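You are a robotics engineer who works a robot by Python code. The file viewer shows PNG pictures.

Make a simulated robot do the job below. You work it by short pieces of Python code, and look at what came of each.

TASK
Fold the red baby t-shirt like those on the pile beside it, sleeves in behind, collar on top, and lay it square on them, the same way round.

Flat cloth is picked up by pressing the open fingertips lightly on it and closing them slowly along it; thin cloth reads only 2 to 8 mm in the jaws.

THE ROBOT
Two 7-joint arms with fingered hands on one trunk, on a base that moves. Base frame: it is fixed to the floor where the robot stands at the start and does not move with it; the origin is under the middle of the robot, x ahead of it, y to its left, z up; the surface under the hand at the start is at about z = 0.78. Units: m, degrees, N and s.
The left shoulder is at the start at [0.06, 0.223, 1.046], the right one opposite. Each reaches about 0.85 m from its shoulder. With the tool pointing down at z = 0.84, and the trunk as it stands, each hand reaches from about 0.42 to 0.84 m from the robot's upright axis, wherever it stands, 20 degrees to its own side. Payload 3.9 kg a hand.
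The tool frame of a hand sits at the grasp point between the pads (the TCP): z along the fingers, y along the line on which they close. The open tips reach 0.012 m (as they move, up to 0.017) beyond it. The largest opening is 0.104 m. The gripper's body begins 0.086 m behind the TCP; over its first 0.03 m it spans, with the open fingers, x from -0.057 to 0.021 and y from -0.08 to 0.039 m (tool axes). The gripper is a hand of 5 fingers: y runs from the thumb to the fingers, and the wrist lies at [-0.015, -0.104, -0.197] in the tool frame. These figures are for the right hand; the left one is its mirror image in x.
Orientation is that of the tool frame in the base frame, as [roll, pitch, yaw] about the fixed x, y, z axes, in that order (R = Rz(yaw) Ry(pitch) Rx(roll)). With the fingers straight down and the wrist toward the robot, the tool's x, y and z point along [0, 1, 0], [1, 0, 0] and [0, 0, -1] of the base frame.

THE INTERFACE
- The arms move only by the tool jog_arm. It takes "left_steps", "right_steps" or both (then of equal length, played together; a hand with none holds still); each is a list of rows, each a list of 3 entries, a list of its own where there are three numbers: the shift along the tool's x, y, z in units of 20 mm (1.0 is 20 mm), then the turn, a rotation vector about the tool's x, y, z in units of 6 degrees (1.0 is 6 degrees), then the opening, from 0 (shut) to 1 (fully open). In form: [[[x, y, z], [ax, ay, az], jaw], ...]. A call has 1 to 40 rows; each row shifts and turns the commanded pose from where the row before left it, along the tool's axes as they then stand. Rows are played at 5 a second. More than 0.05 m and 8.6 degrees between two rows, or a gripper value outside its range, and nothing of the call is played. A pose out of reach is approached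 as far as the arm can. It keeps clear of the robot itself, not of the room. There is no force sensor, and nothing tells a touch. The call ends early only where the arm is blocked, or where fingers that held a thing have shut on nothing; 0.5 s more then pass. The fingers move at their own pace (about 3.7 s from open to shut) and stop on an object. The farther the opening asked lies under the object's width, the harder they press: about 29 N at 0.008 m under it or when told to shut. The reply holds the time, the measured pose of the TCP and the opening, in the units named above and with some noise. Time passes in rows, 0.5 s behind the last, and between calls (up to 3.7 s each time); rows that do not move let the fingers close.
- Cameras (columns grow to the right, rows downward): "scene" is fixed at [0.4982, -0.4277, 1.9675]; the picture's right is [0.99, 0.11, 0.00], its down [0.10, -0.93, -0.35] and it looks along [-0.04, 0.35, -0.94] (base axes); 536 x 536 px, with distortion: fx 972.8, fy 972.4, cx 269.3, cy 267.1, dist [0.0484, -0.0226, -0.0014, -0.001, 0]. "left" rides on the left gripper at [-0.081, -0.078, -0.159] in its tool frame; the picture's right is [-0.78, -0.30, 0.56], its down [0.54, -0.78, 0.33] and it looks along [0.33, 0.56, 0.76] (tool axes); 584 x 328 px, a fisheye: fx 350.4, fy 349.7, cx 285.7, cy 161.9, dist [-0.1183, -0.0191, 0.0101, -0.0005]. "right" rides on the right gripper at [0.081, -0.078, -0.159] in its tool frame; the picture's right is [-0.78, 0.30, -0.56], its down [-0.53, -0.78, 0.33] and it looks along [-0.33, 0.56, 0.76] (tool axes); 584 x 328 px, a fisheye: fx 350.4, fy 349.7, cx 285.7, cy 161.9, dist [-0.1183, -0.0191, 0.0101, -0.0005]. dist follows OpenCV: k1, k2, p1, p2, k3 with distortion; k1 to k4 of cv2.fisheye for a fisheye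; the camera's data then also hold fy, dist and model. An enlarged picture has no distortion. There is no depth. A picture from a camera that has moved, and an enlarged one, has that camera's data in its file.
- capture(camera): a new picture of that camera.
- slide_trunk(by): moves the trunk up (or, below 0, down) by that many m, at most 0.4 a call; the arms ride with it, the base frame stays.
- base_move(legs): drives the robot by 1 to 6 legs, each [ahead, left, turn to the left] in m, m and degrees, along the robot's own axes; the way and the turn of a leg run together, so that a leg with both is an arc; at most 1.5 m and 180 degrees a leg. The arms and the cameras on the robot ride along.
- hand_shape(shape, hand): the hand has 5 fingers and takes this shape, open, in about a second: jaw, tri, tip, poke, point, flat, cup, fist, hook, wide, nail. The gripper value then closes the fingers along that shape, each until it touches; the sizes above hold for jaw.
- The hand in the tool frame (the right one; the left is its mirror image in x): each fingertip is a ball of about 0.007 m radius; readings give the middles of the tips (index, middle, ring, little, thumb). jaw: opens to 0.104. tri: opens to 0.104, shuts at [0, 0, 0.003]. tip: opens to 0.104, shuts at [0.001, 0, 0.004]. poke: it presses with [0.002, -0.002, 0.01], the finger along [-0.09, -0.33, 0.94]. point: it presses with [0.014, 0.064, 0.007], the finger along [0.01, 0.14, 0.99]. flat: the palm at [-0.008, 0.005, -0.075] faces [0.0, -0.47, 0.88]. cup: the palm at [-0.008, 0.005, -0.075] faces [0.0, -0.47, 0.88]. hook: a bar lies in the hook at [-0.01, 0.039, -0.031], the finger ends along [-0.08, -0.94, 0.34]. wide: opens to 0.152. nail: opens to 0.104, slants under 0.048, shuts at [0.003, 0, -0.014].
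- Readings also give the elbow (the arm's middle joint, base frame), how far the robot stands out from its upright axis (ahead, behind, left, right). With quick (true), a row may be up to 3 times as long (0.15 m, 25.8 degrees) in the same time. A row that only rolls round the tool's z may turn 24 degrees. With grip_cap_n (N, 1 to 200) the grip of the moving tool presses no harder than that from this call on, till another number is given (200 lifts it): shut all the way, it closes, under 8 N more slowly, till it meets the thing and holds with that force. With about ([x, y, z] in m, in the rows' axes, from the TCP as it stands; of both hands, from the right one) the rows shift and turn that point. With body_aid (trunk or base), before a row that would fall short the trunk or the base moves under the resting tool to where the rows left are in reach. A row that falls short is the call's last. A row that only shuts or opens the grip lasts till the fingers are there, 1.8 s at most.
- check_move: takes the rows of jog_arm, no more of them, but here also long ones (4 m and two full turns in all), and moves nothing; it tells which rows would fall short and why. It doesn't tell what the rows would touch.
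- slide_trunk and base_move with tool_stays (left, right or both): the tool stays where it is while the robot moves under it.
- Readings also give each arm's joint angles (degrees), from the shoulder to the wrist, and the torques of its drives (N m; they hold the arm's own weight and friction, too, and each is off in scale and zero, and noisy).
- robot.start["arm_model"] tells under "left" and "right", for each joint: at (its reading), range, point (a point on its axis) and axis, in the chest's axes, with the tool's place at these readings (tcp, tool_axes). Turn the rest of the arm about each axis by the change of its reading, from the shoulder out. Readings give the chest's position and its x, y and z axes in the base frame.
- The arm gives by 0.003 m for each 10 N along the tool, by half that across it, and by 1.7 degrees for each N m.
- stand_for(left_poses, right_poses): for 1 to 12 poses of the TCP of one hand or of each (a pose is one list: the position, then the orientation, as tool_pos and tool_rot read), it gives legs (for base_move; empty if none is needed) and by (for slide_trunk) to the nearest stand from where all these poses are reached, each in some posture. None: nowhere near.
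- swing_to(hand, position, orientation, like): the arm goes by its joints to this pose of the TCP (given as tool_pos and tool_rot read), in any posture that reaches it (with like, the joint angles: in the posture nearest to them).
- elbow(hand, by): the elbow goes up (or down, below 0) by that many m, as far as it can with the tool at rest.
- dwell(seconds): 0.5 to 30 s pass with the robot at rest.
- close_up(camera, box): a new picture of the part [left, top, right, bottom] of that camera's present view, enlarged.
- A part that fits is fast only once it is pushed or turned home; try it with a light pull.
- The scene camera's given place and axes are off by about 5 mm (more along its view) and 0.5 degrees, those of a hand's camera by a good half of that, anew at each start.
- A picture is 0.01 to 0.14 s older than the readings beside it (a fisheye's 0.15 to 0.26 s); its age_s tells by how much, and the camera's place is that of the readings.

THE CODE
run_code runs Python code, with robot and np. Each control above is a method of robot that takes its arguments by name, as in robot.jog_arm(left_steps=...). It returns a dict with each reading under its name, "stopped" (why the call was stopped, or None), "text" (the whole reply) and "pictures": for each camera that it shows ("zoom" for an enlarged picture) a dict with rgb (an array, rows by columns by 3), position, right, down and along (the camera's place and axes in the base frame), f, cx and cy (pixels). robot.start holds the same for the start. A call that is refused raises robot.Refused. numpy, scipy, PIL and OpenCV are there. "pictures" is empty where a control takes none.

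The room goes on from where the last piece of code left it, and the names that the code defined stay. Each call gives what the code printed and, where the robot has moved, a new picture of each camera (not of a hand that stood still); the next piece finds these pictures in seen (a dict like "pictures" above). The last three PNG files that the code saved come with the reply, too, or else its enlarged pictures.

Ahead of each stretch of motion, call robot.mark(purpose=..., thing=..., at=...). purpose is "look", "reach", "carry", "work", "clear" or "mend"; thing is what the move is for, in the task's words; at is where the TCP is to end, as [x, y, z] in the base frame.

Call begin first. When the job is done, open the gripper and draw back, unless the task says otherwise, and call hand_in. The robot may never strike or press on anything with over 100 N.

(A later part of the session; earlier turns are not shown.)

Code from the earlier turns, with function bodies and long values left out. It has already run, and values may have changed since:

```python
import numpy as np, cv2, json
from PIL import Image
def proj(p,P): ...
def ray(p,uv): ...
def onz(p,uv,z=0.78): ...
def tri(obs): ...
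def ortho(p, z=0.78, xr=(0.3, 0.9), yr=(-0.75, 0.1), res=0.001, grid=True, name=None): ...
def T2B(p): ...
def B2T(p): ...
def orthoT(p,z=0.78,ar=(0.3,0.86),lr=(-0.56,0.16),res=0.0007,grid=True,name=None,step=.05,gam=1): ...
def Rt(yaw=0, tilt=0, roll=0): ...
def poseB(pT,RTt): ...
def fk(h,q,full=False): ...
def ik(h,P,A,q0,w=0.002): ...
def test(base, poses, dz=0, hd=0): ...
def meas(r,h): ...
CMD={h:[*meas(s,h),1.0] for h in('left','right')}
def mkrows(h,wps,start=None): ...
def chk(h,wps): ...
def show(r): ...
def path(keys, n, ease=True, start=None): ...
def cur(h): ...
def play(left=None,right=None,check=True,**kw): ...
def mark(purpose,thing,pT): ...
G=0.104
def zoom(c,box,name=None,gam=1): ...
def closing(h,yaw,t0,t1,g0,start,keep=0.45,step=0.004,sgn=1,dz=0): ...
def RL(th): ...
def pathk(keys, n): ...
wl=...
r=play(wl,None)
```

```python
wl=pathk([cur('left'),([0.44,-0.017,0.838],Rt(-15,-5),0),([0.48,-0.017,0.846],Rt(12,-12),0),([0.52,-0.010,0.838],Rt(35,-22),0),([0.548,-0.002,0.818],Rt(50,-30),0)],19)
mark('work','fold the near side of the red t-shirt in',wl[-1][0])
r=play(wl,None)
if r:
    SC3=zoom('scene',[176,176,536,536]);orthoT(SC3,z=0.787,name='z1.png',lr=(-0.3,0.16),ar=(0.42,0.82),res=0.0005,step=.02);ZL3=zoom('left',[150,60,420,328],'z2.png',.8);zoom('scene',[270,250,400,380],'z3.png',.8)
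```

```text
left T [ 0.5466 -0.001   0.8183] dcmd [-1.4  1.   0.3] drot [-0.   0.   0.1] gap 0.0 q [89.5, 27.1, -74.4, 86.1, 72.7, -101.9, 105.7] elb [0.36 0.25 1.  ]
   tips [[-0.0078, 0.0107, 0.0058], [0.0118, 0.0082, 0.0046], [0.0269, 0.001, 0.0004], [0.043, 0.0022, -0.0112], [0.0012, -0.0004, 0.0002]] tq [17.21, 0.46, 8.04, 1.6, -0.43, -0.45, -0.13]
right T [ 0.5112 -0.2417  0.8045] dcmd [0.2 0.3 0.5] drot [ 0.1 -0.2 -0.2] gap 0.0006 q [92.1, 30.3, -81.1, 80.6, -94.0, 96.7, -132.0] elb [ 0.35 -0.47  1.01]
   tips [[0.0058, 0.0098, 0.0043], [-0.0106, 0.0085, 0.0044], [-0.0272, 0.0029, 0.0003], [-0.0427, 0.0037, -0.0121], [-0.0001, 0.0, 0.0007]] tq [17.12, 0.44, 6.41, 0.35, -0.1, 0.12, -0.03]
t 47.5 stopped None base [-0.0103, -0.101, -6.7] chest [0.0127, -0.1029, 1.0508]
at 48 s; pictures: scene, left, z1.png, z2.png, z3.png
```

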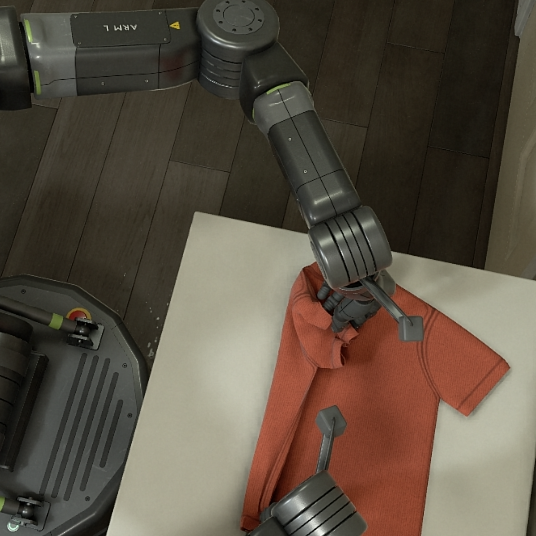

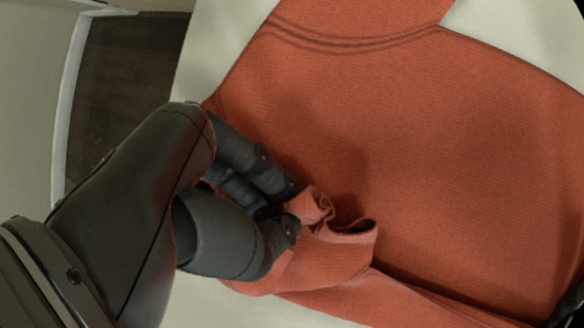

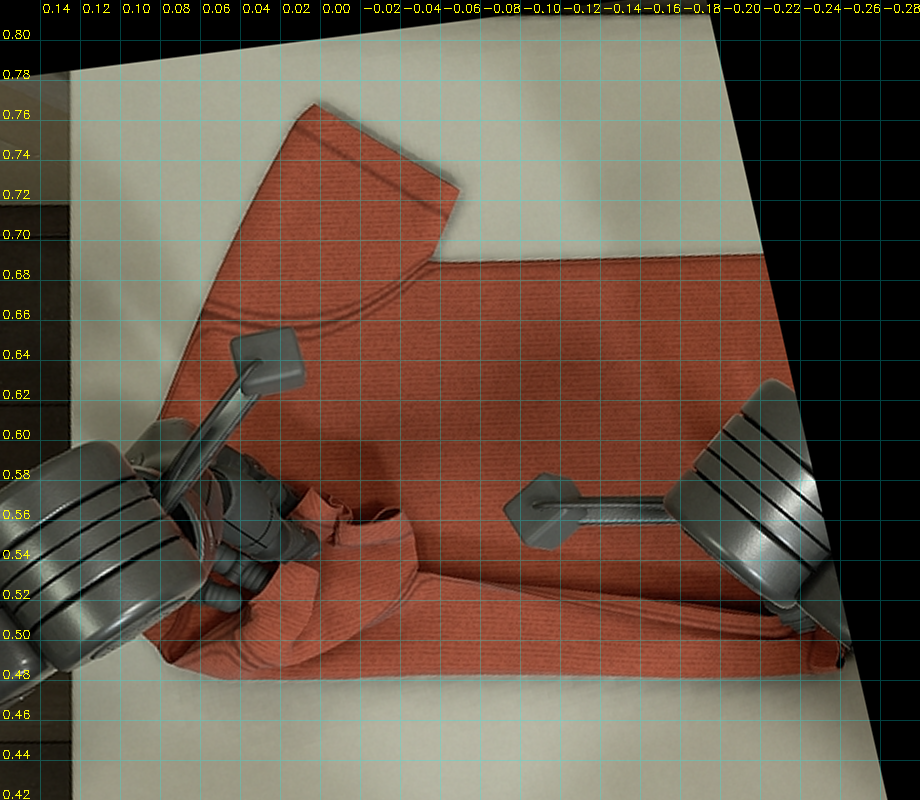

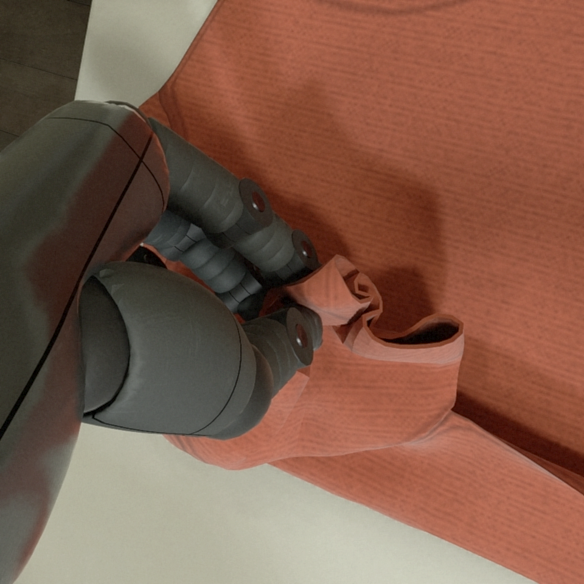

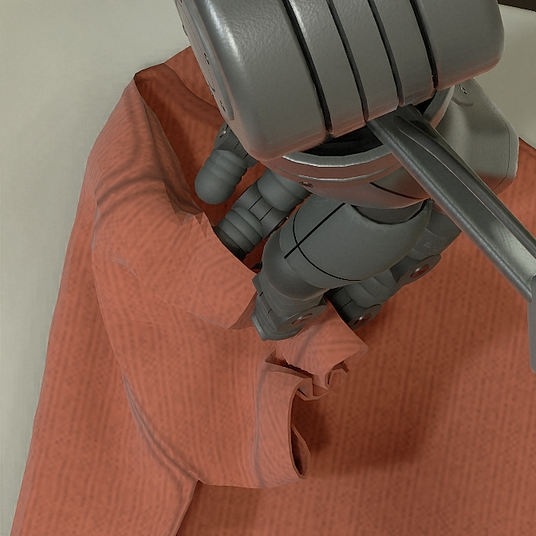

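```python
w1=pathk([cur('left'),([0.568,0.002,0.806],Rt(52,-32),0)],5)
p=np.array([0.568,0.002,0.806]);y=np.array([np.cos(np.radians(52)),np.sin(np.radians(52)),0])
w2=[(p+y*0.002*i+[0,0,0.0008*i],Rt(52,-32+2*i),0.03/G) for i in range(1,8)]
w3=pathk([w2[-1],(p+y*0.026+[0,0,0.022],Rt(48,-14),0.03/G),(p+y*0.03+[0.015,0,0.06],Rt(35,-8),0.036/G)],6)
mark('work','fold the near side of the red t-shirt in',w1[-1][0])
r=play(w1+w2+w3,None)
if r:
    SC3=zoom('scene',[176,176,536,536]);orthoT(SC3,z=0.787,name='z1.png',lr=(-0.3,0.16),ar=(0.42,0.82),res=0.0005,step=.02);ZL3=zoom('left',[150,60,420,328],'z2.png',.8);zoom('scene',[270,250,400,380],'z3.png',.8)
```

```text
left T [0.6006 0.0258 0.8664] dcmd [-0.9  0.2  0.4] drot [-0.   0.4 -0.1] gap 0.0355 q [98.1, 25.8, -81.5, 86.8, 58.8, -99.5, 91.2] elb [0.36 0.25 1.04]
   tips [[-0.0062, 0.0252, 0.0038], [0.0114, 0.0254, 0.0043], [0.027, 0.026, 0.0006], [0.0425, 0.027, -0.0117], [0.0005, -0.0262, 0.0026]] tq [16.7, 0.49, 8.55, 1.13, -0.78, -0.17, -0.09]
right T [ 0.5111 -0.2418  0.8044] dcmd [0.1 0.2 0.4] drot [ 0.1 -0.1 -0.1] gap 0.0006 q [91.8, 30.2, -81.2, 80.3, -94.1, 96.5, -132.2] elb [ 0.35 -0.47  1.01]
   tips [[0.0058, 0.0098, 0.0043], [-0.0106, 0.0085, 0.0044], [-0.0272, 0.0029, 0.0003], [-0.0427, 0.0037, -0.0121], [-0.0001, 0.0, 0.0007]] tq [17.45, 0.59, 6.66, 0.91, 0.0, -0.05, 0.01]
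t 51.6 stopped None base [-0.0104, -0.101, -6.7] chest [0.012, -0.1028, 1.0526]
at 52 s; pictures: scene, left, z1.png, z2.png, z3.png
```

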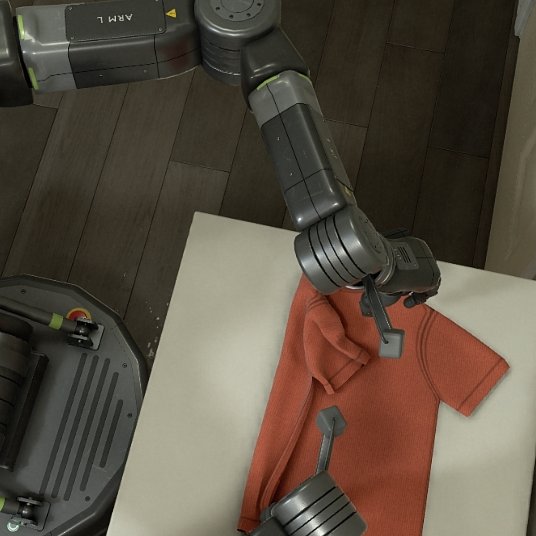

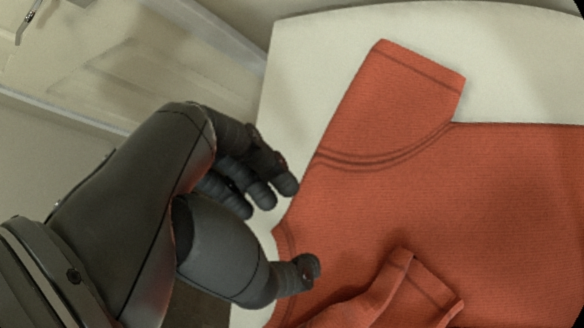

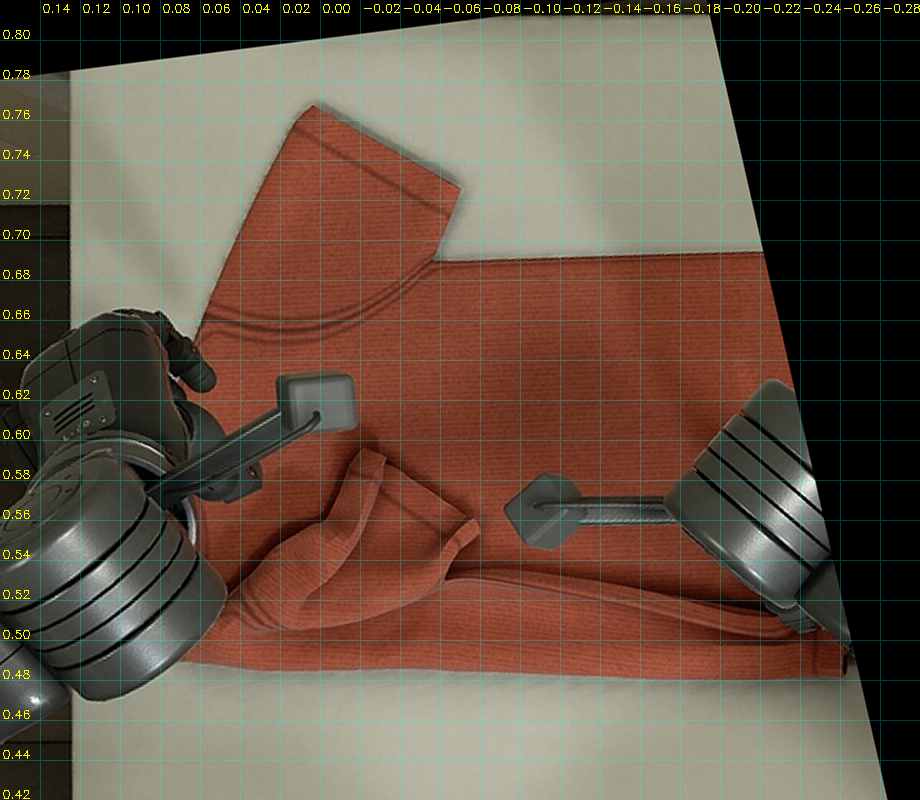

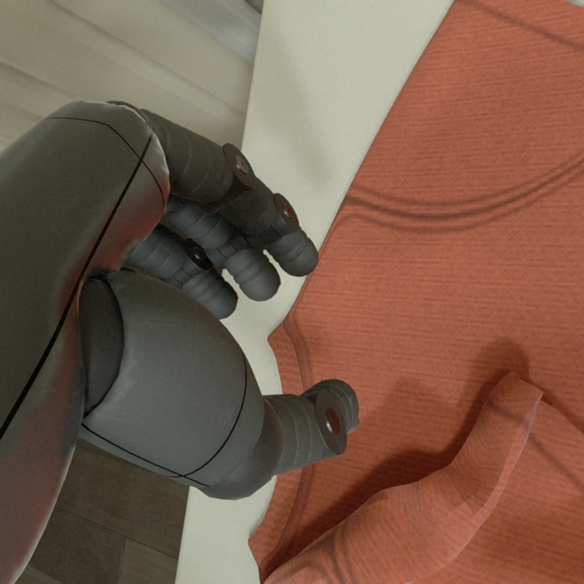

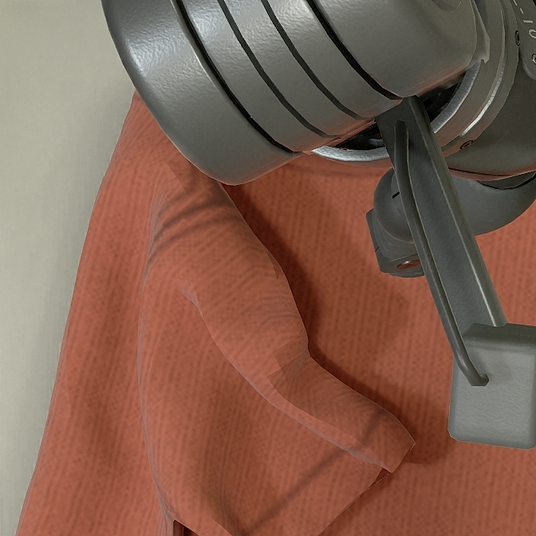

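```python
wr=pathk([cur('right'),([0.512,-0.242,0.805],Rt(2,-22),0.026/G),([0.512,-0.242,0.807],Rt(2,5),0.026/G)],8)
wr=[(p,R,0.026/G) for p,R,j in wr]
mark('clear','near hem corner of the red t-shirt',wr[-1][0])
r=play(None,wr)
if r:
    ZR3=zoom('right',[140,80,380,320],'z1.png',.8);orthoT(zoom('right',[0,0,460,328]),z=0.787,name='z2.png',lr=(-0.32,0.0),ar=(0.42,0.74),res=0.0005,step=.02)
```

```text
left T [0.6002 0.0262 0.8664] dcmd [-1.2  0.6  0.4] drot [-0.   0.4  0. ] gap 0.0355 q [98.0, 25.8, -81.5, 86.7, 58.8, -99.4, 91.2] elb [0.36 0.25 1.04]
   tips [[-0.0062, 0.0252, 0.0038], [0.0114, 0.0254, 0.0043], [0.027, 0.026, 0.0006], [0.0425, 0.027, -0.0117], [0.0005, -0.0262, 0.0026]] tq [17.26, -0.6, 8.16, 0.49, -0.73, -0.22, -0.13]
right T [ 0.5117 -0.2424  0.8082] dcmd [-0.3 -0.4  1.2] drot [ 0.1 -0.3 -0. ] gap 0.0269 q [87.0, 46.9, -85.1, 122.8, -140.9, 79.6, -102.9] elb [ 0.29 -0.55  1.  ]
   tips [[0.0061, 0.0207, 0.0037], [-0.011, 0.02, 0.0043], [-0.0286, 0.0207, -0.0003], [-0.0424, 0.0231, -0.0115], [-0.0005, -0.0211, 0.0031]] tq [12.64, 0.73, 6.69, 0.52, -0.82, -0.29, 0.02]
t 53.7 stopped None base [-0.0103, -0.101, -6.7] chest [0.0113, -0.1031, 1.0526]
at 54 s; pictures: scene, right, z1.png, z2.png
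```

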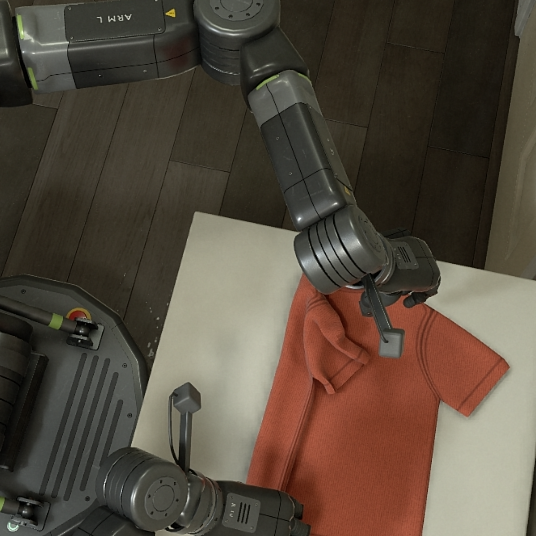

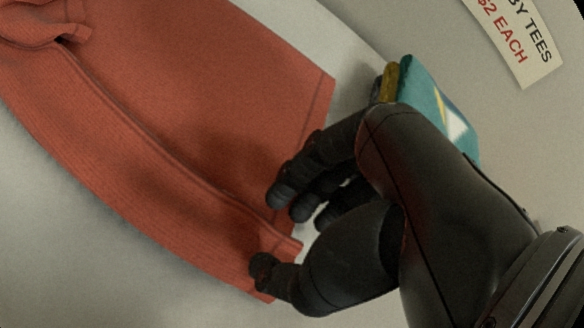

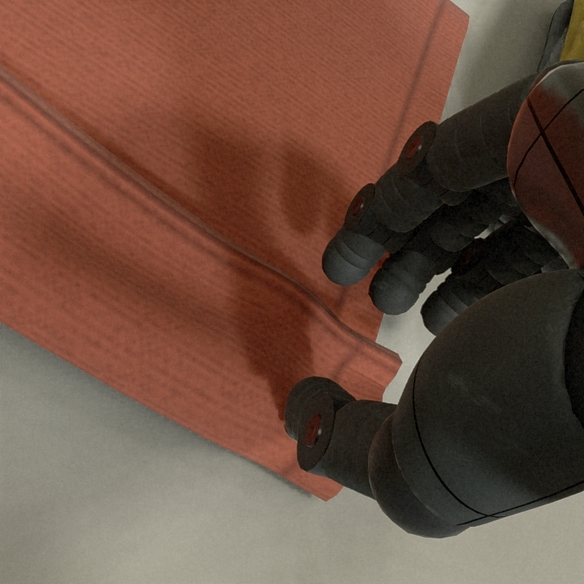

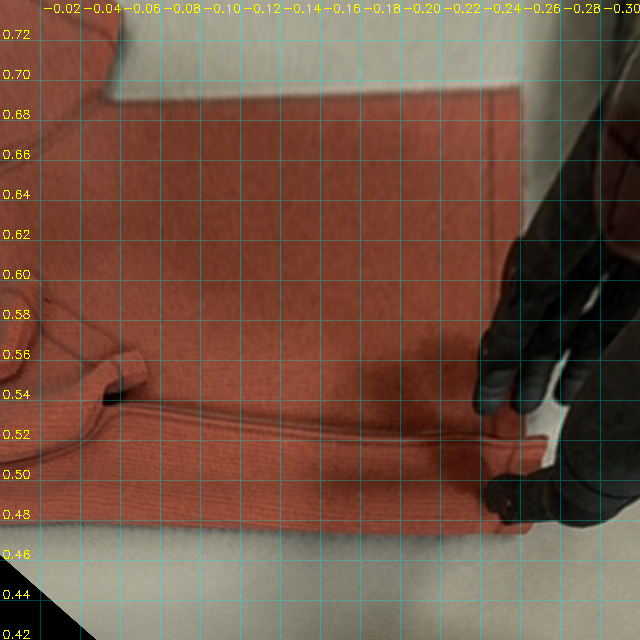

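```python
jl=0.036/G;jr=0.03/G
wl=path([cur('left'),([0.68,0.005,0.855],Rt(-5,-2),jl),([0.733,-0.009,0.815],Rt(-31,1),jl)],13)
wr=path([cur('right'),([0.54,-0.238,0.832],Rt(2,4),jr),([0.63,-0.231,0.836],Rt(2,2),jr),([0.677,-0.230,0.815],Rt(2,0.5),jr)],13)
wr=[(p,R,jr) for p,R,j in wr]
mark('reach','far sleeve and far hem corner of the red t-shirt',wl[-1][0])
r=play(wl,wr)
if r:
    ZL3=zoom('left',[170,90,410,328]);ZR3=zoom('right',[160,90,400,328])
    a=orthoT(ZL3,z=0.783,ar=(0.64,0.82),lr=(-0.11,0.07),res=0.00036,step=.02);b=orthoT(ZR3,z=0.783,ar=(0.6,0.78),lr=(-0.33,-0.15),res=0.00036,step=.02)
    Image.fromarray(np.hstack([a[:500,:500],b[:500,:500]])).save('z3.png')
    SC3=zoom('scene',[176,176,536,536]);orthoT(SC3,z=0.787,name='z1.png',lr=(-0.3,0.16),ar=(0.42,0.82),res=0.0005,step=.02)
```

```text
left T [ 0.7322 -0.0088  0.8152] dcmd [-0.8  0.2  0.2] drot [ 0.1  0.1 -0.1] gap 0.0355 q [90.7, 17.1, -75.2, 49.9, 75.3, -55.3, 0.2] elb [0.38 0.2  1.  ]
   tips [[-0.0062, 0.0252, 0.0038], [0.0114, 0.0254, 0.0043], [0.027, 0.026, 0.0006], [0.0425, 0.027, -0.0117], [0.0005, -0.0262, 0.0026]] tq [19.55, 0.59, 7.3, 2.41, -0.18, 0.63, -0.08]
right T [ 0.6768 -0.2302  0.8161] dcmd [-0.2 -0.2  1.1] drot [ 0.1 -0.2  0.2] gap 0.0301 q [91.7, 28.8, -82.6, 78.5, -126.8, 66.8, -127.5] elb [ 0.35 -0.46  1.01]
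   tips [[0.0064, 0.0229, 0.0047], [-0.0118, 0.0224, 0.0047], [-0.0283, 0.0226, 0.0004], [-0.0427, 0.0253, -0.0119], [-0.0005, -0.0233, 0.0029]] tq [17.9, 0.77, 7.03, 1.01, -0.75, -0.55, 0.05]
t 56.7 stopped None base [-0.0103, -0.101, -6.7] chest [0.0125, -0.103, 1.0529]
at 57 s; pictures: scene, right, left, z3.png, z1.png
```

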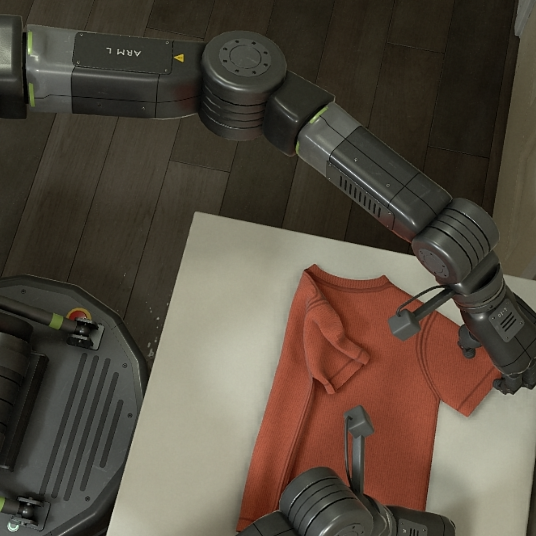

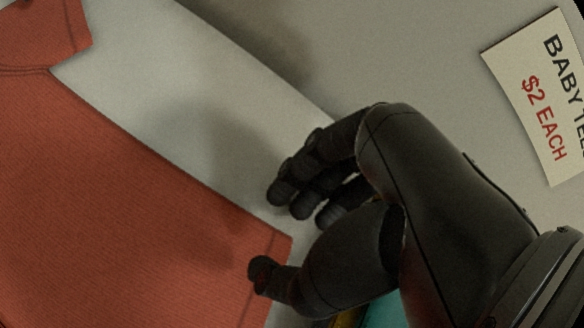

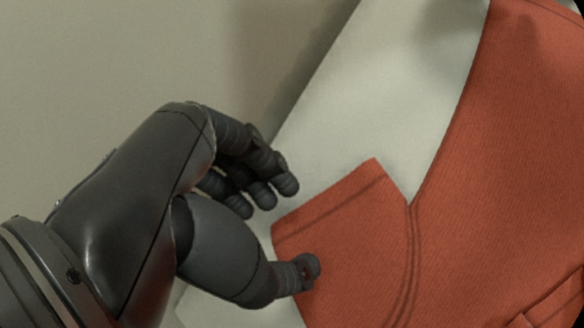

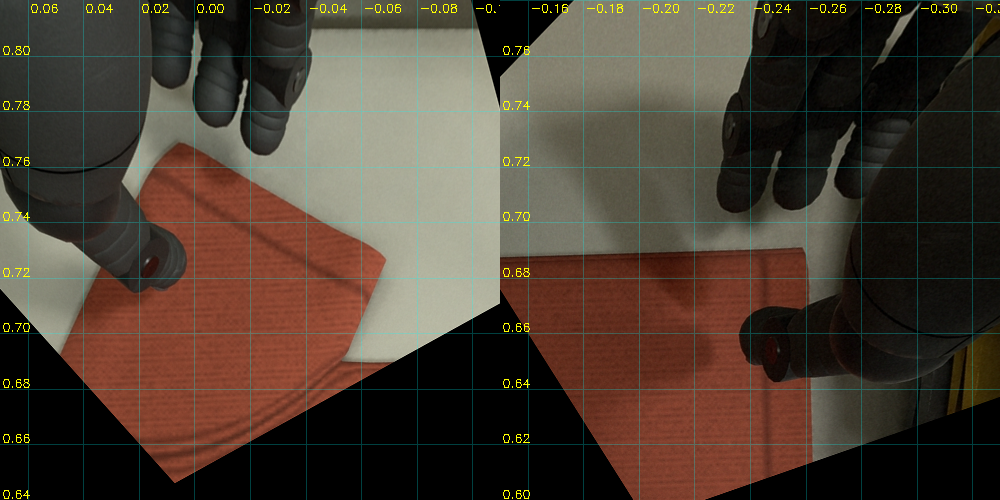

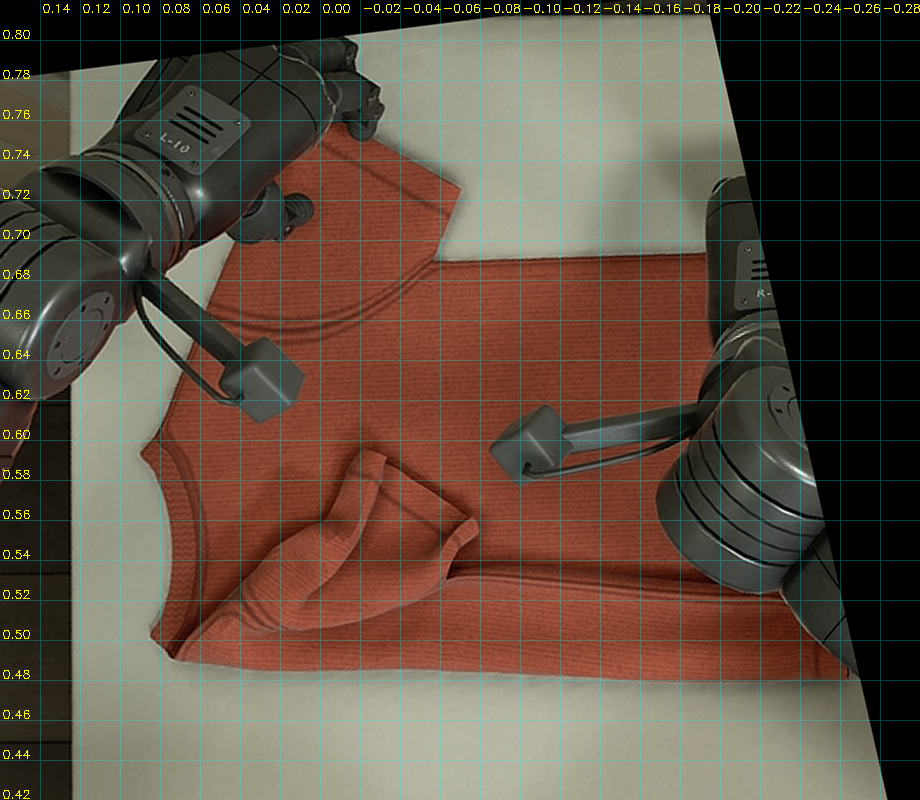

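```python
wl=path([cur('left'),([0.7345,-0.0105,0.7906],Rt(-31,0.8),jl)],4)
wr=path([cur('right'),([0.6725,-0.231,0.7900],Rt(2,1),jr)],4)
wl+=closing('left',-31,0.8,2,0.036,wl[-1][0],keep=0.3,step=0.0035,sgn=-1)
wr+=closing('right',2,1,2,0.030,wr[-1][0],keep=0.3,step=0.0032,sgn=-1)
wl+=[wl[-1]]*2
mark('reach','far sleeve and far hem corner of the red t-shirt',wl[-1][0])
r=play(wl,wr)
if r:
    ZL3=zoom('left',[220,150,360,290],'z1.png',.8);ZR3=zoom('right',[210,160,350,300],'z2.png',.8)
```

```text
left T [ 0.7247 -0.0064  0.7926] dcmd [-1.3 -1.   2. ] drot [-0.1  0.3  0.1] gap 0.002 q [88.9, 19.3, -77.5, 53.4, 75.0, -51.8, 2.5] elb [0.37 0.21 0.99]
   tips [[-0.0068, 0.0088, 0.0048], [0.0131, 0.0108, 0.0051], [0.0264, 0.0042, -0.0001], [0.0426, 0.0053, -0.0123], [0.003, 0.0045, -0.0023]] tq [16.66, 0.85, 5.79, 0.95, -0.49, 0.07, -0.2]
right T [ 0.6642 -0.2315  0.7912] dcmd [-0.2 -0.2  1.2] drot [ 0.4 -0.2 -0.3] gap 0.001 q [89.0, 30.9, -83.7, 82.8, -131.5, 65.0, -122.7] elb [ 0.35 -0.47  0.99]
   tips [[0.0049, 0.0033, 0.0015], [-0.0114, 0.005, 0.0022], [-0.028, 0.0018, 0.0004], [-0.0435, 0.0036, -0.0118], [-0.0011, 0.0101, -0.0053]] tq [17.11, 0.25, 6.86, 0.98, -0.62, -0.37, 0.03]
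t 60.6 stopped None base [-0.0104, -0.101, -6.7] chest [0.0116, -0.103, 1.0523]
at 61 s; pictures: scene, right, left, z1.png, z2.png
```

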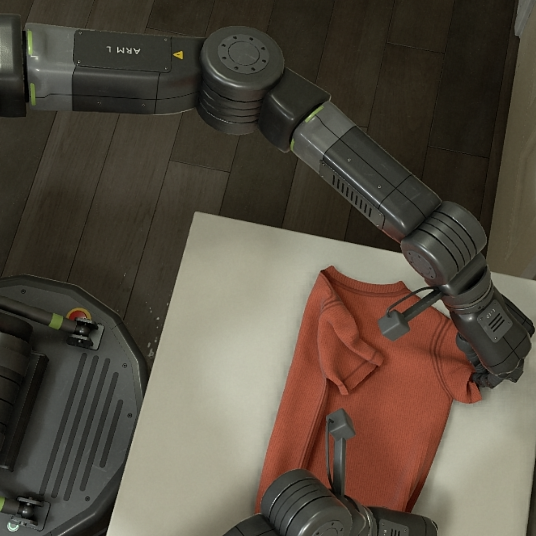

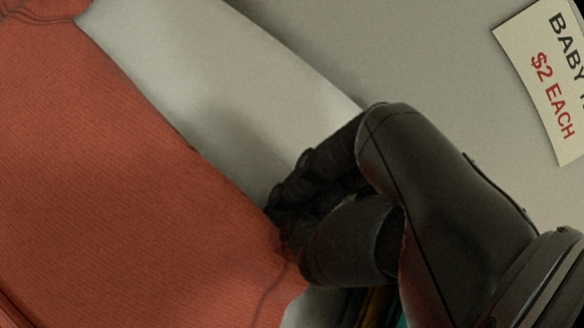

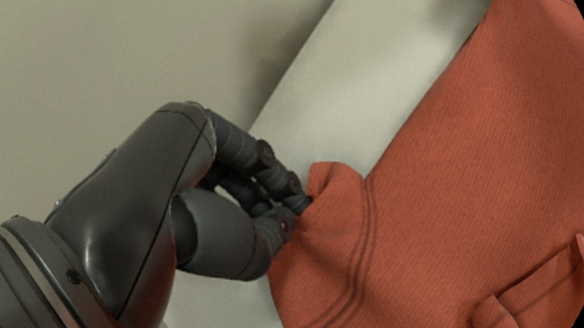

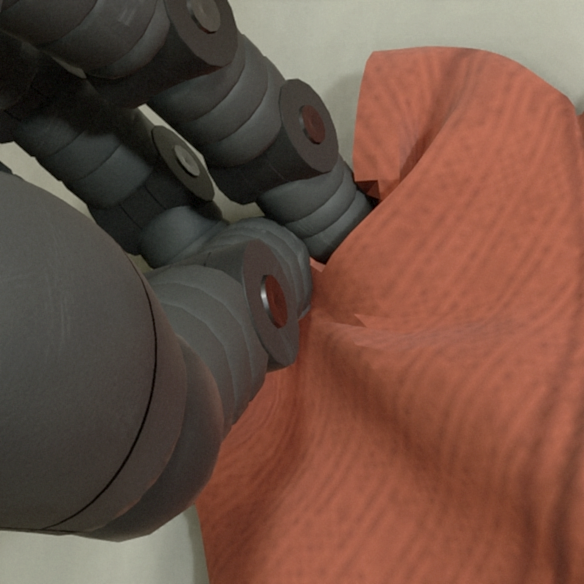

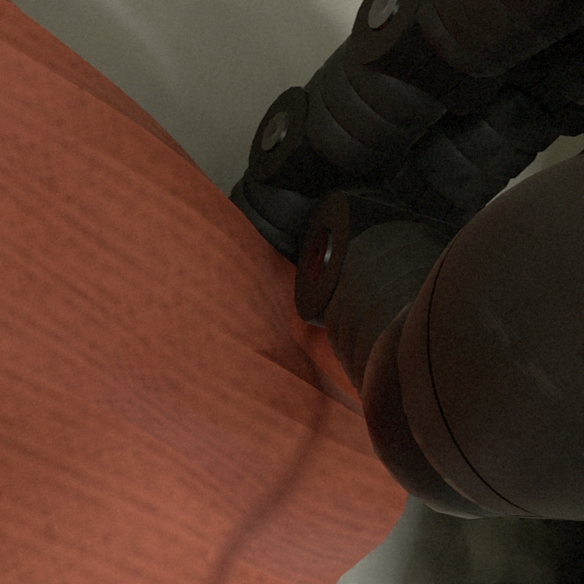

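```python
wl=path([cur('left'),([0.716,-0.004,0.826],Rt(-27,5),0)],4)
wr=path([cur('right'),([0.660,-0.231,0.814],Rt(2,5),0)],4)
mark('work','fold the far side of the red t-shirt in',wl[-1][0])
r=play(wl,wr)
if r:
    ZL3=zoom('left',[180,110,400,328],'z2.png',.8);ZR3=zoom('right',[150,110,370,328],'z3.png',.7)
    SC3=zoom('scene',[176,176,536,536]);orthoT(SC3,z=0.787,name='z1.png',lr=(-0.3,0.16),ar=(0.42,0.82),res=0.0005,step=.02)
```

```text
left T [ 0.7156 -0.0038  0.8259] dcmd [-0.4  0.2 -0.1] drot [ 0.1  0.  -0.3] gap 0.0015 q [90.5, 24.1, -77.6, 64.2, 68.8, -52.8, 14.5] elb [0.36 0.24 1.  ]
   tips [[-0.0078, 0.0084, 0.0044], [0.0121, 0.0117, 0.0058], [0.0266, 0.0026, -0.0002], [0.0425, 0.0043, -0.0121], [0.0023, 0.0046, -0.0033]] tq [19.16, 0.29, 8.25, 1.4, -0.21, 0.49, -0.13]
right T [ 0.6602 -0.2312  0.8153] dcmd [ 0.2 -0.2  1.3] drot [-0.1 -0.2 -0.2] gap 0.0 q [90.5, 32.6, -83.3, 87.5, -133.6, 66.7, -120.4] elb [ 0.34 -0.48  1.  ]
   tips [[0.0078, 0.0024, 0.0017], [-0.0118, 0.0038, 0.002], [-0.0284, 0.0013, 0.0004], [-0.0435, 0.0036, -0.0118], [-0.0001, 0.0102, -0.0051]] tq [17.33, 0.85, 7.46, 0.76, -0.66, -0.43, 0.05]
t 62.1 stopped None base [-0.0103, -0.101, -6.7] chest [0.0124, -0.1027, 1.0522]
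at 62 s; pictures: scene, right, left, z2.png, z3.png, z1.png
```

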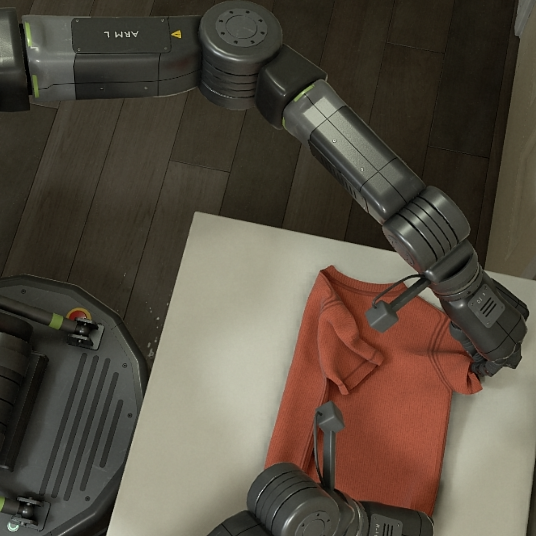

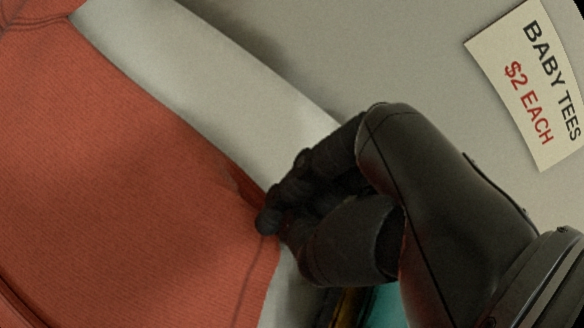

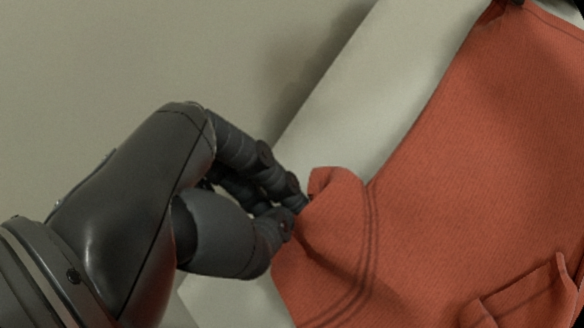

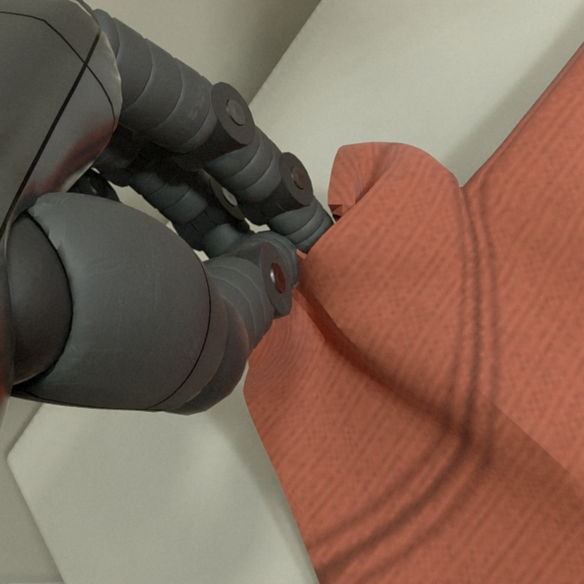

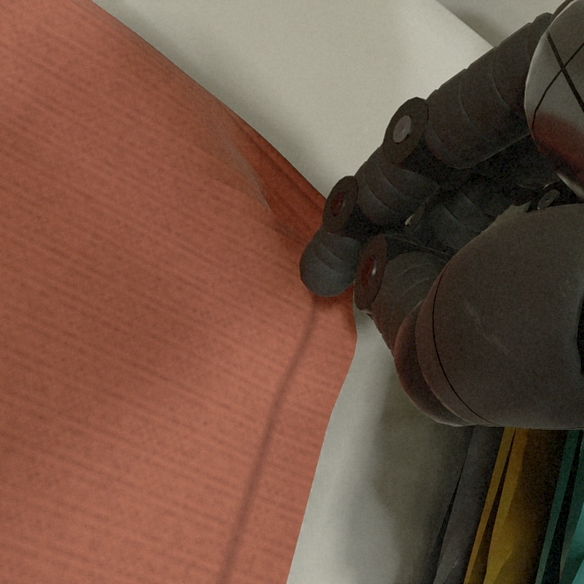

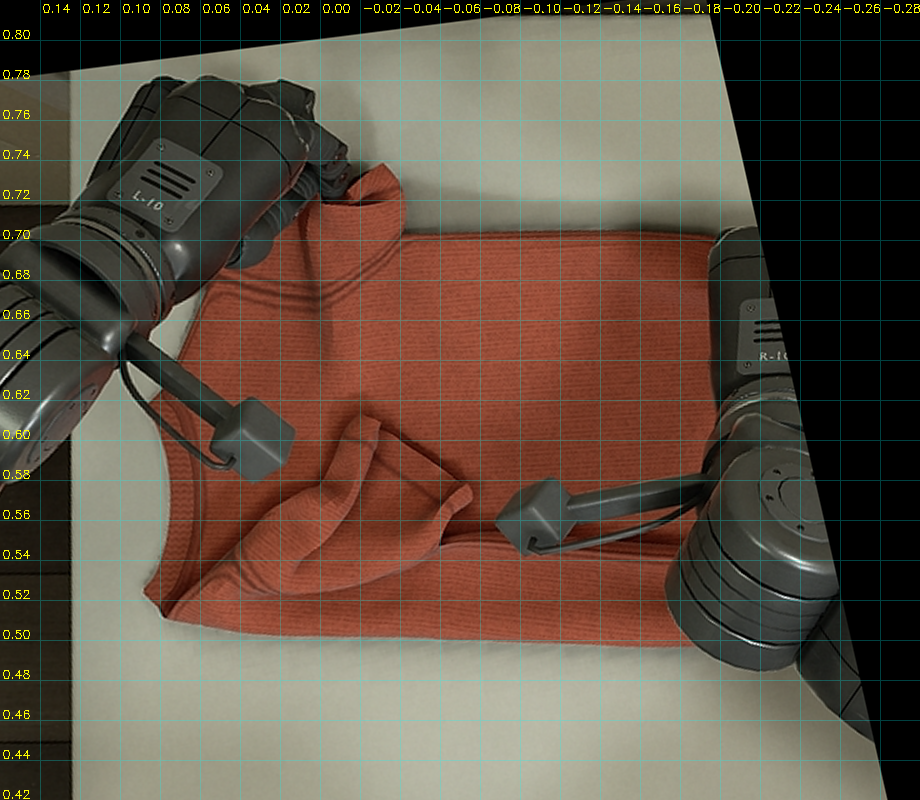

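```python
ZR3=zoom('right',[140,70,400,328])
orthoT(ZR3,z=0.784,ar=(0.56,0.78),lr=(-0.33,-0.11),res=0.00036,step=.02,name='z1.png',gam=.7)
zoom('right',[200,140,320,260],'z2.png',.6);
```

```text
at 62 s; pictures: z1.png, z2.png
```

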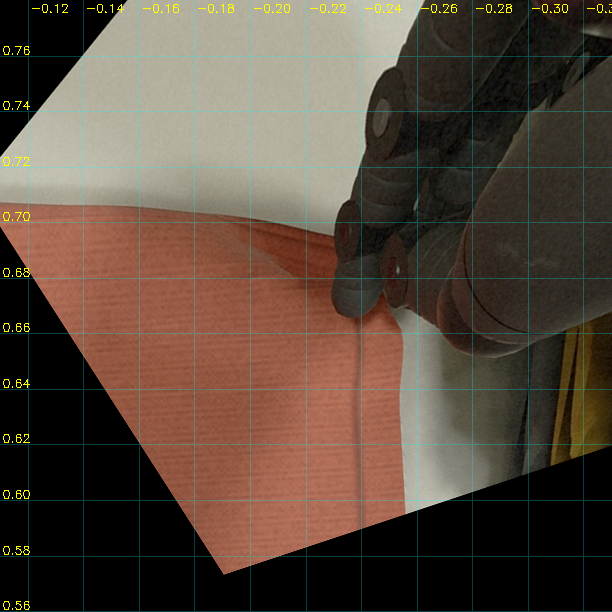

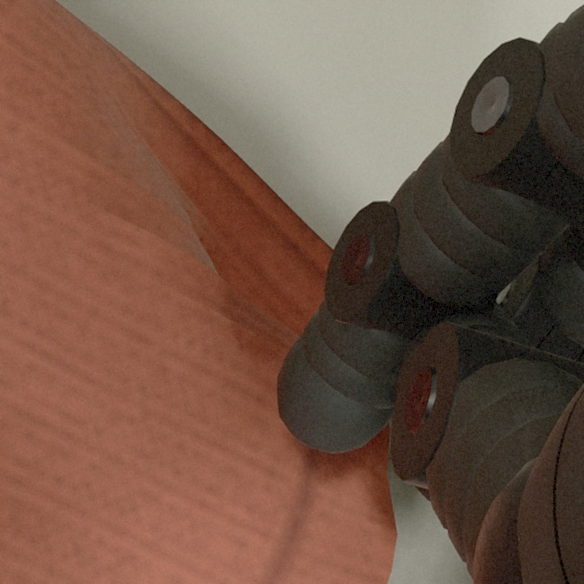

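```python
jr=0.034/G
wr=path([cur('right'),([0.677,-0.228,0.812],Rt(2,1),jr)],8);wr=[(p,R,jr) for p,R,j in wr]
wr+=path([wr[-1],([0.6775,-0.228,0.790],Rt(2,1),jr)],4)
w2=closing('right',2,1,2,0.034,wr[-1][0],keep=0.45,step=0.0035,sgn=-1)
mark('mend','far hem corner of the red t-shirt',w2[-1][0])
r=play(None,wr+w2[:6],grip_cap_n=12)
if r:
    ZR3=zoom('right',[210,160,350,300],'z2.png',.6)
```

```text
left T [ 0.7158 -0.0035  0.8253] dcmd [-0.2  0.5 -0.7] drot [ 0.1  0.2 -0.3] gap 0.0015 q [90.5, 24.1, -77.6, 64.0, 68.9, -52.8, 14.3] elb [0.36 0.24 1.  ]
   tips [[-0.0078, 0.0084, 0.0044], [0.0121, 0.0117, 0.0058], [0.0266, 0.0026, -0.0002], [0.0425, 0.0043, -0.0121], [0.0023, 0.0046, -0.0033]] tq [18.97, -0.19, 8.23, 1.6, -0.23, 0.61, -0.12]
right T [ 0.6678 -0.2281  0.7911] dcmd [-0.3  0.2  1.1] drot [ 0.  -0.2 -0.1] gap 0.0138 q [89.3, 29.9, -83.9, 81.5, -130.9, 65.1, -123.5] elb [ 0.35 -0.47  0.99]
   tips [[0.005, 0.0116, 0.003], [-0.0103, 0.0126, 0.0031], [-0.0279, 0.0103, 0.0004], [-0.0432, 0.0119, -0.0118], [0.0008, -0.0038, -0.0001]] tq [16.92, 1.09, 6.39, 0.94, -0.42, -0.22, -0.03]
t 66.3 stopped None base [-0.0103, -0.101, -6.7] chest [0.0124, -0.1027, 1.0522]
at 66 s; pictures: scene, right, z2.png
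```

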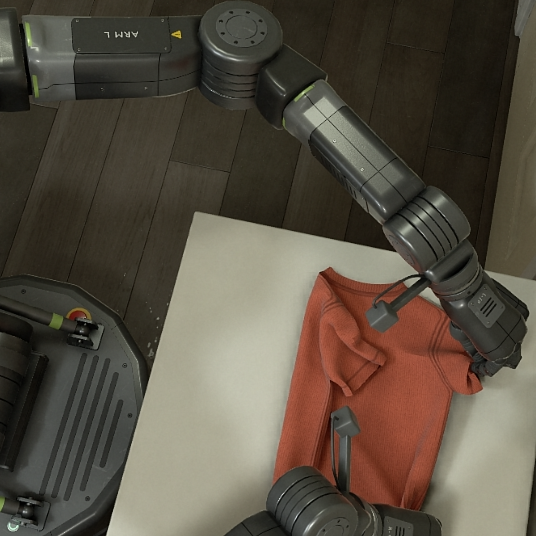

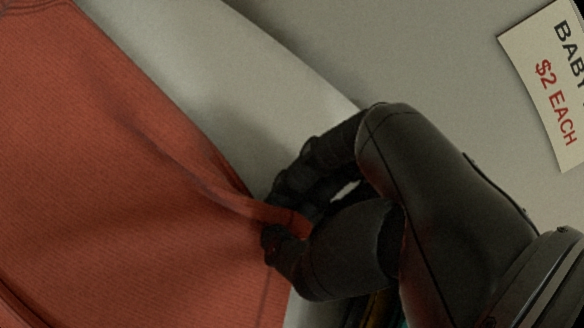

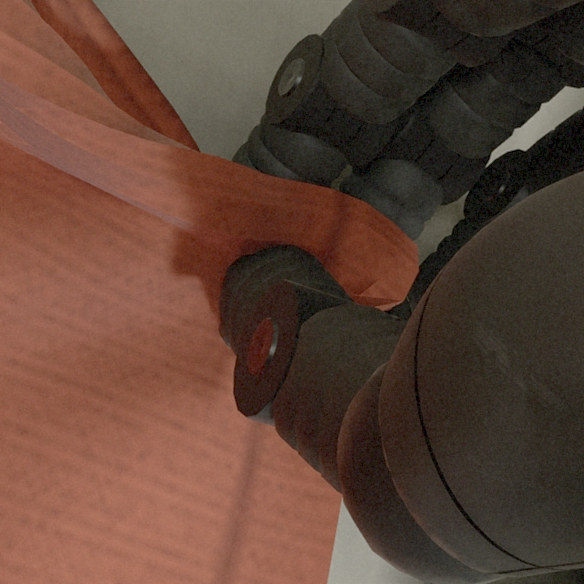

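```python
p0=CMD['right'][0].copy();R_0=CMD['right'][1]
wr=[(p0+[-0.001,0,0],R_0,0.008/G),(p0+[-0.002,0,0],R_0,0.003/G),(p0+[-0.002,0,0],R_0,0.0),(p0+[-0.002,0,0],R_0,0.0),(p0+[-0.002,0,0],R_0,0.0)]
wr+=path([wr[-1],([0.661,-0.228,0.810],Rt(2,5),0)],4)
mark('work','fold the far side of the red t-shirt in',wr[-1][0])
r=play(None,wr)
if r:
    ZR3=zoom('right',[190,140,370,320],'z2.png',.6)
    SC3=zoom('scene',[176,176,536,536]);orthoT(SC3,z=0.787,name='z1.png',lr=(-0.3,0.16),ar=(0.42,0.82),res=0.0005,step=.02)
    orthoT(zoom('right',[0,0,460,328]),z=0.787,name='z3.png',lr=(-0.32,0.0),ar=(0.44,0.76),res=0.0005,step=.02)
```

```text
left T [ 0.7157 -0.0036  0.8255] dcmd [-0.3  0.4 -0.5] drot [ 0.1  0.2 -0.3] gap 0.0015 q [90.5, 24.1, -77.6, 64.1, 68.9, -52.8, 14.3] elb [0.36 0.24 1.  ]
   tips [[-0.0078, 0.0084, 0.0044], [0.0121, 0.0117, 0.0058], [0.0266, 0.0026, -0.0002], [0.0425, 0.0043, -0.0121], [0.0023, 0.0046, -0.0033]] tq [18.94, -0.2, 8.12, 1.48, -0.26, 0.57, -0.11]
right T [ 0.6609 -0.2285  0.8109] dcmd [-0.1 -0.5  0.9] drot [ 0.  -0.3 -0.1] gap 0.0092 q [90.2, 32.2, -83.7, 87.2, -134.1, 66.3, -119.9] elb [ 0.34 -0.48  1.  ]
   tips [[0.0054, 0.0106, 0.0037], [-0.0115, 0.0106, 0.0031], [-0.0283, 0.0069, 0.0003], [-0.0433, 0.0087, -0.0114], [0.0009, -0.0048, -0.0003]] tq [17.46, -0.09, 7.46, 0.59, -0.68, -0.45, -0.03]
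t 68.6 stopped None base [-0.0104, -0.101, -6.7] chest [0.0124, -0.1029, 1.0522]
at 69 s; pictures: scene, right, z2.png, z1.png, z3.png
```

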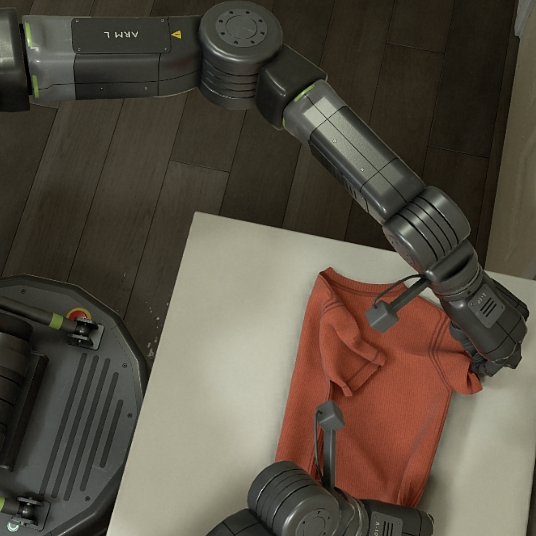

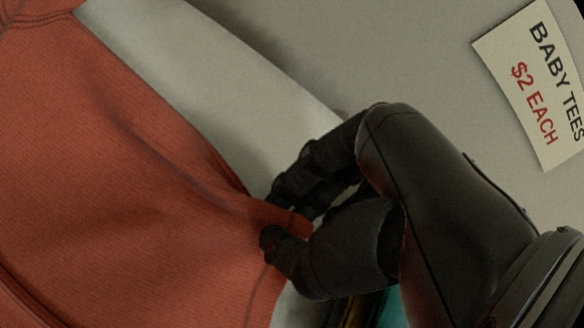

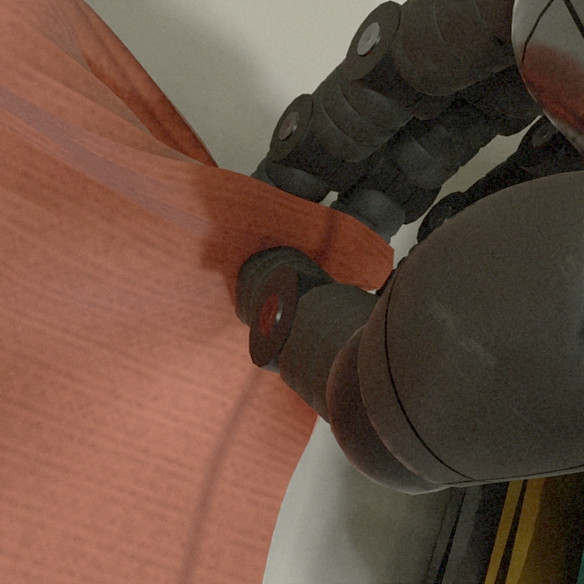

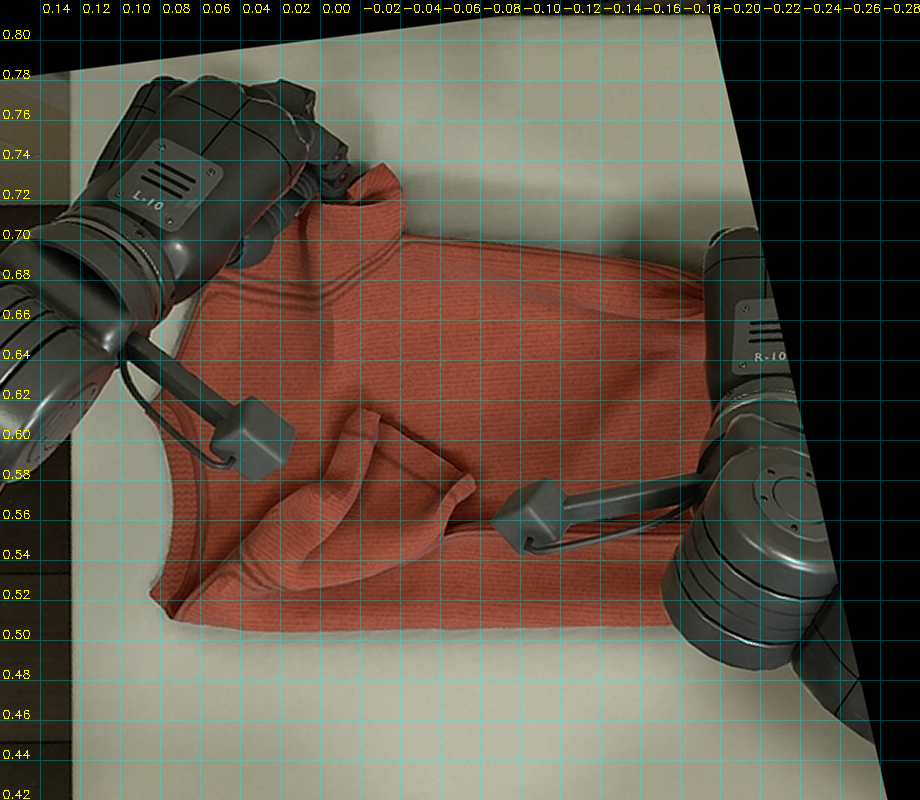

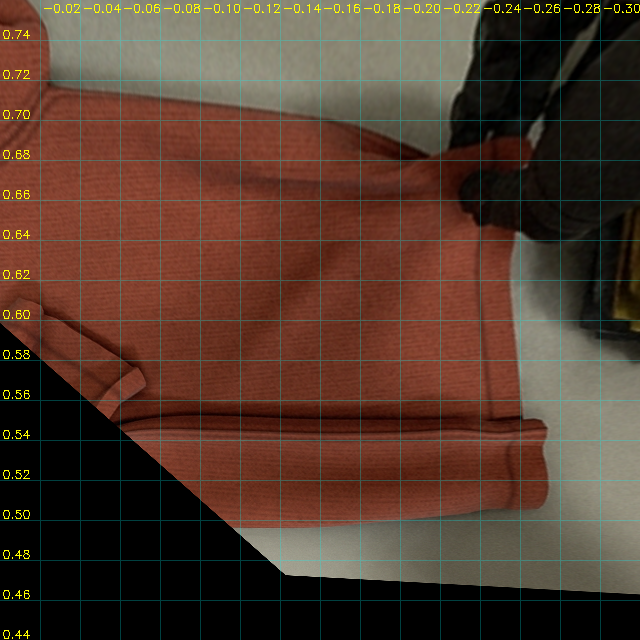

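```python
kl=[cur('left'),([0.69,-0.003,0.843],Rt(-20,13),0),([0.655,-0.002,0.850],Rt(-12,22),0),([0.623,-0.002,0.840],Rt(-4,32),0),([0.600,-0.002,0.818],Rt(4,40),0)]
kr=[cur('right'),([0.656,-0.228,0.811],Rt(3,9),0),([0.650,-0.228,0.811],Rt(4,13),0),([0.643,-0.228,0.809],Rt(5,17),0),([0.637,-0.228,0.804],Rt(5,20),0)]
wl=pathk(kl,13);wr=pathk(kr,13)
mark('work','fold the far side of the red t-shirt in',wl[-1][0])
r=play(wl,wr)
if r:
    SC3=zoom('scene',[176,176,536,536]);orthoT(SC3,z=0.787,name='z1.png',lr=(-0.3,0.16),ar=(0.42,0.82),res=0.0005,step=.02)
    ZL3=zoom('left',[150,60,420,328],'z2.png',.8);ZR3=zoom('right',[100,50,380,328],'z3.png',.7)
```

```text
left T [ 0.5996 -0.001   0.8162] dcmd [-0.4  1.  -1.8] drot [-0.1  0.2 -0.2] gap 0.0013 q [70.0, 34.5, -82.3, 113.5, -13.0, -81.5, 87.3] elb [0.31 0.29 0.91]
   tips [[-0.0076, 0.0076, 0.0039], [0.0103, 0.0122, 0.0053], [0.0266, 0.0026, -0.0002], [0.0425, 0.0043, -0.0121], [0.0021, 0.0058, -0.004]] tq [13.77, 1.49, 8.2, 3.48, -1.15, -0.3, -0.06]
right T [ 0.6368 -0.228   0.8037] dcmd [-0.2  0.  -0.3] drot [ 0.2 -0.1 -0. ] gap 0.0092 q [83.5, 39.6, -84.7, 102.7, -157.2, 61.8, -106.5] elb [ 0.32 -0.52  0.97]
   tips [[0.0054, 0.0106, 0.0037], [-0.0115, 0.0106, 0.0031], [-0.0283, 0.0069, 0.0003], [-0.0433, 0.0087, -0.0114], [0.0007, -0.0038, 0.0002]] tq [15.84, 1.59, 7.78, 1.56, -0.87, -0.27, -0.02]
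t 72.4 stopped None base [-0.0104, -0.101, -6.7] chest [0.0118, -0.1028, 1.0516]
at 72 s; pictures: scene, right, left, z1.png, z2.png, z3.png
```

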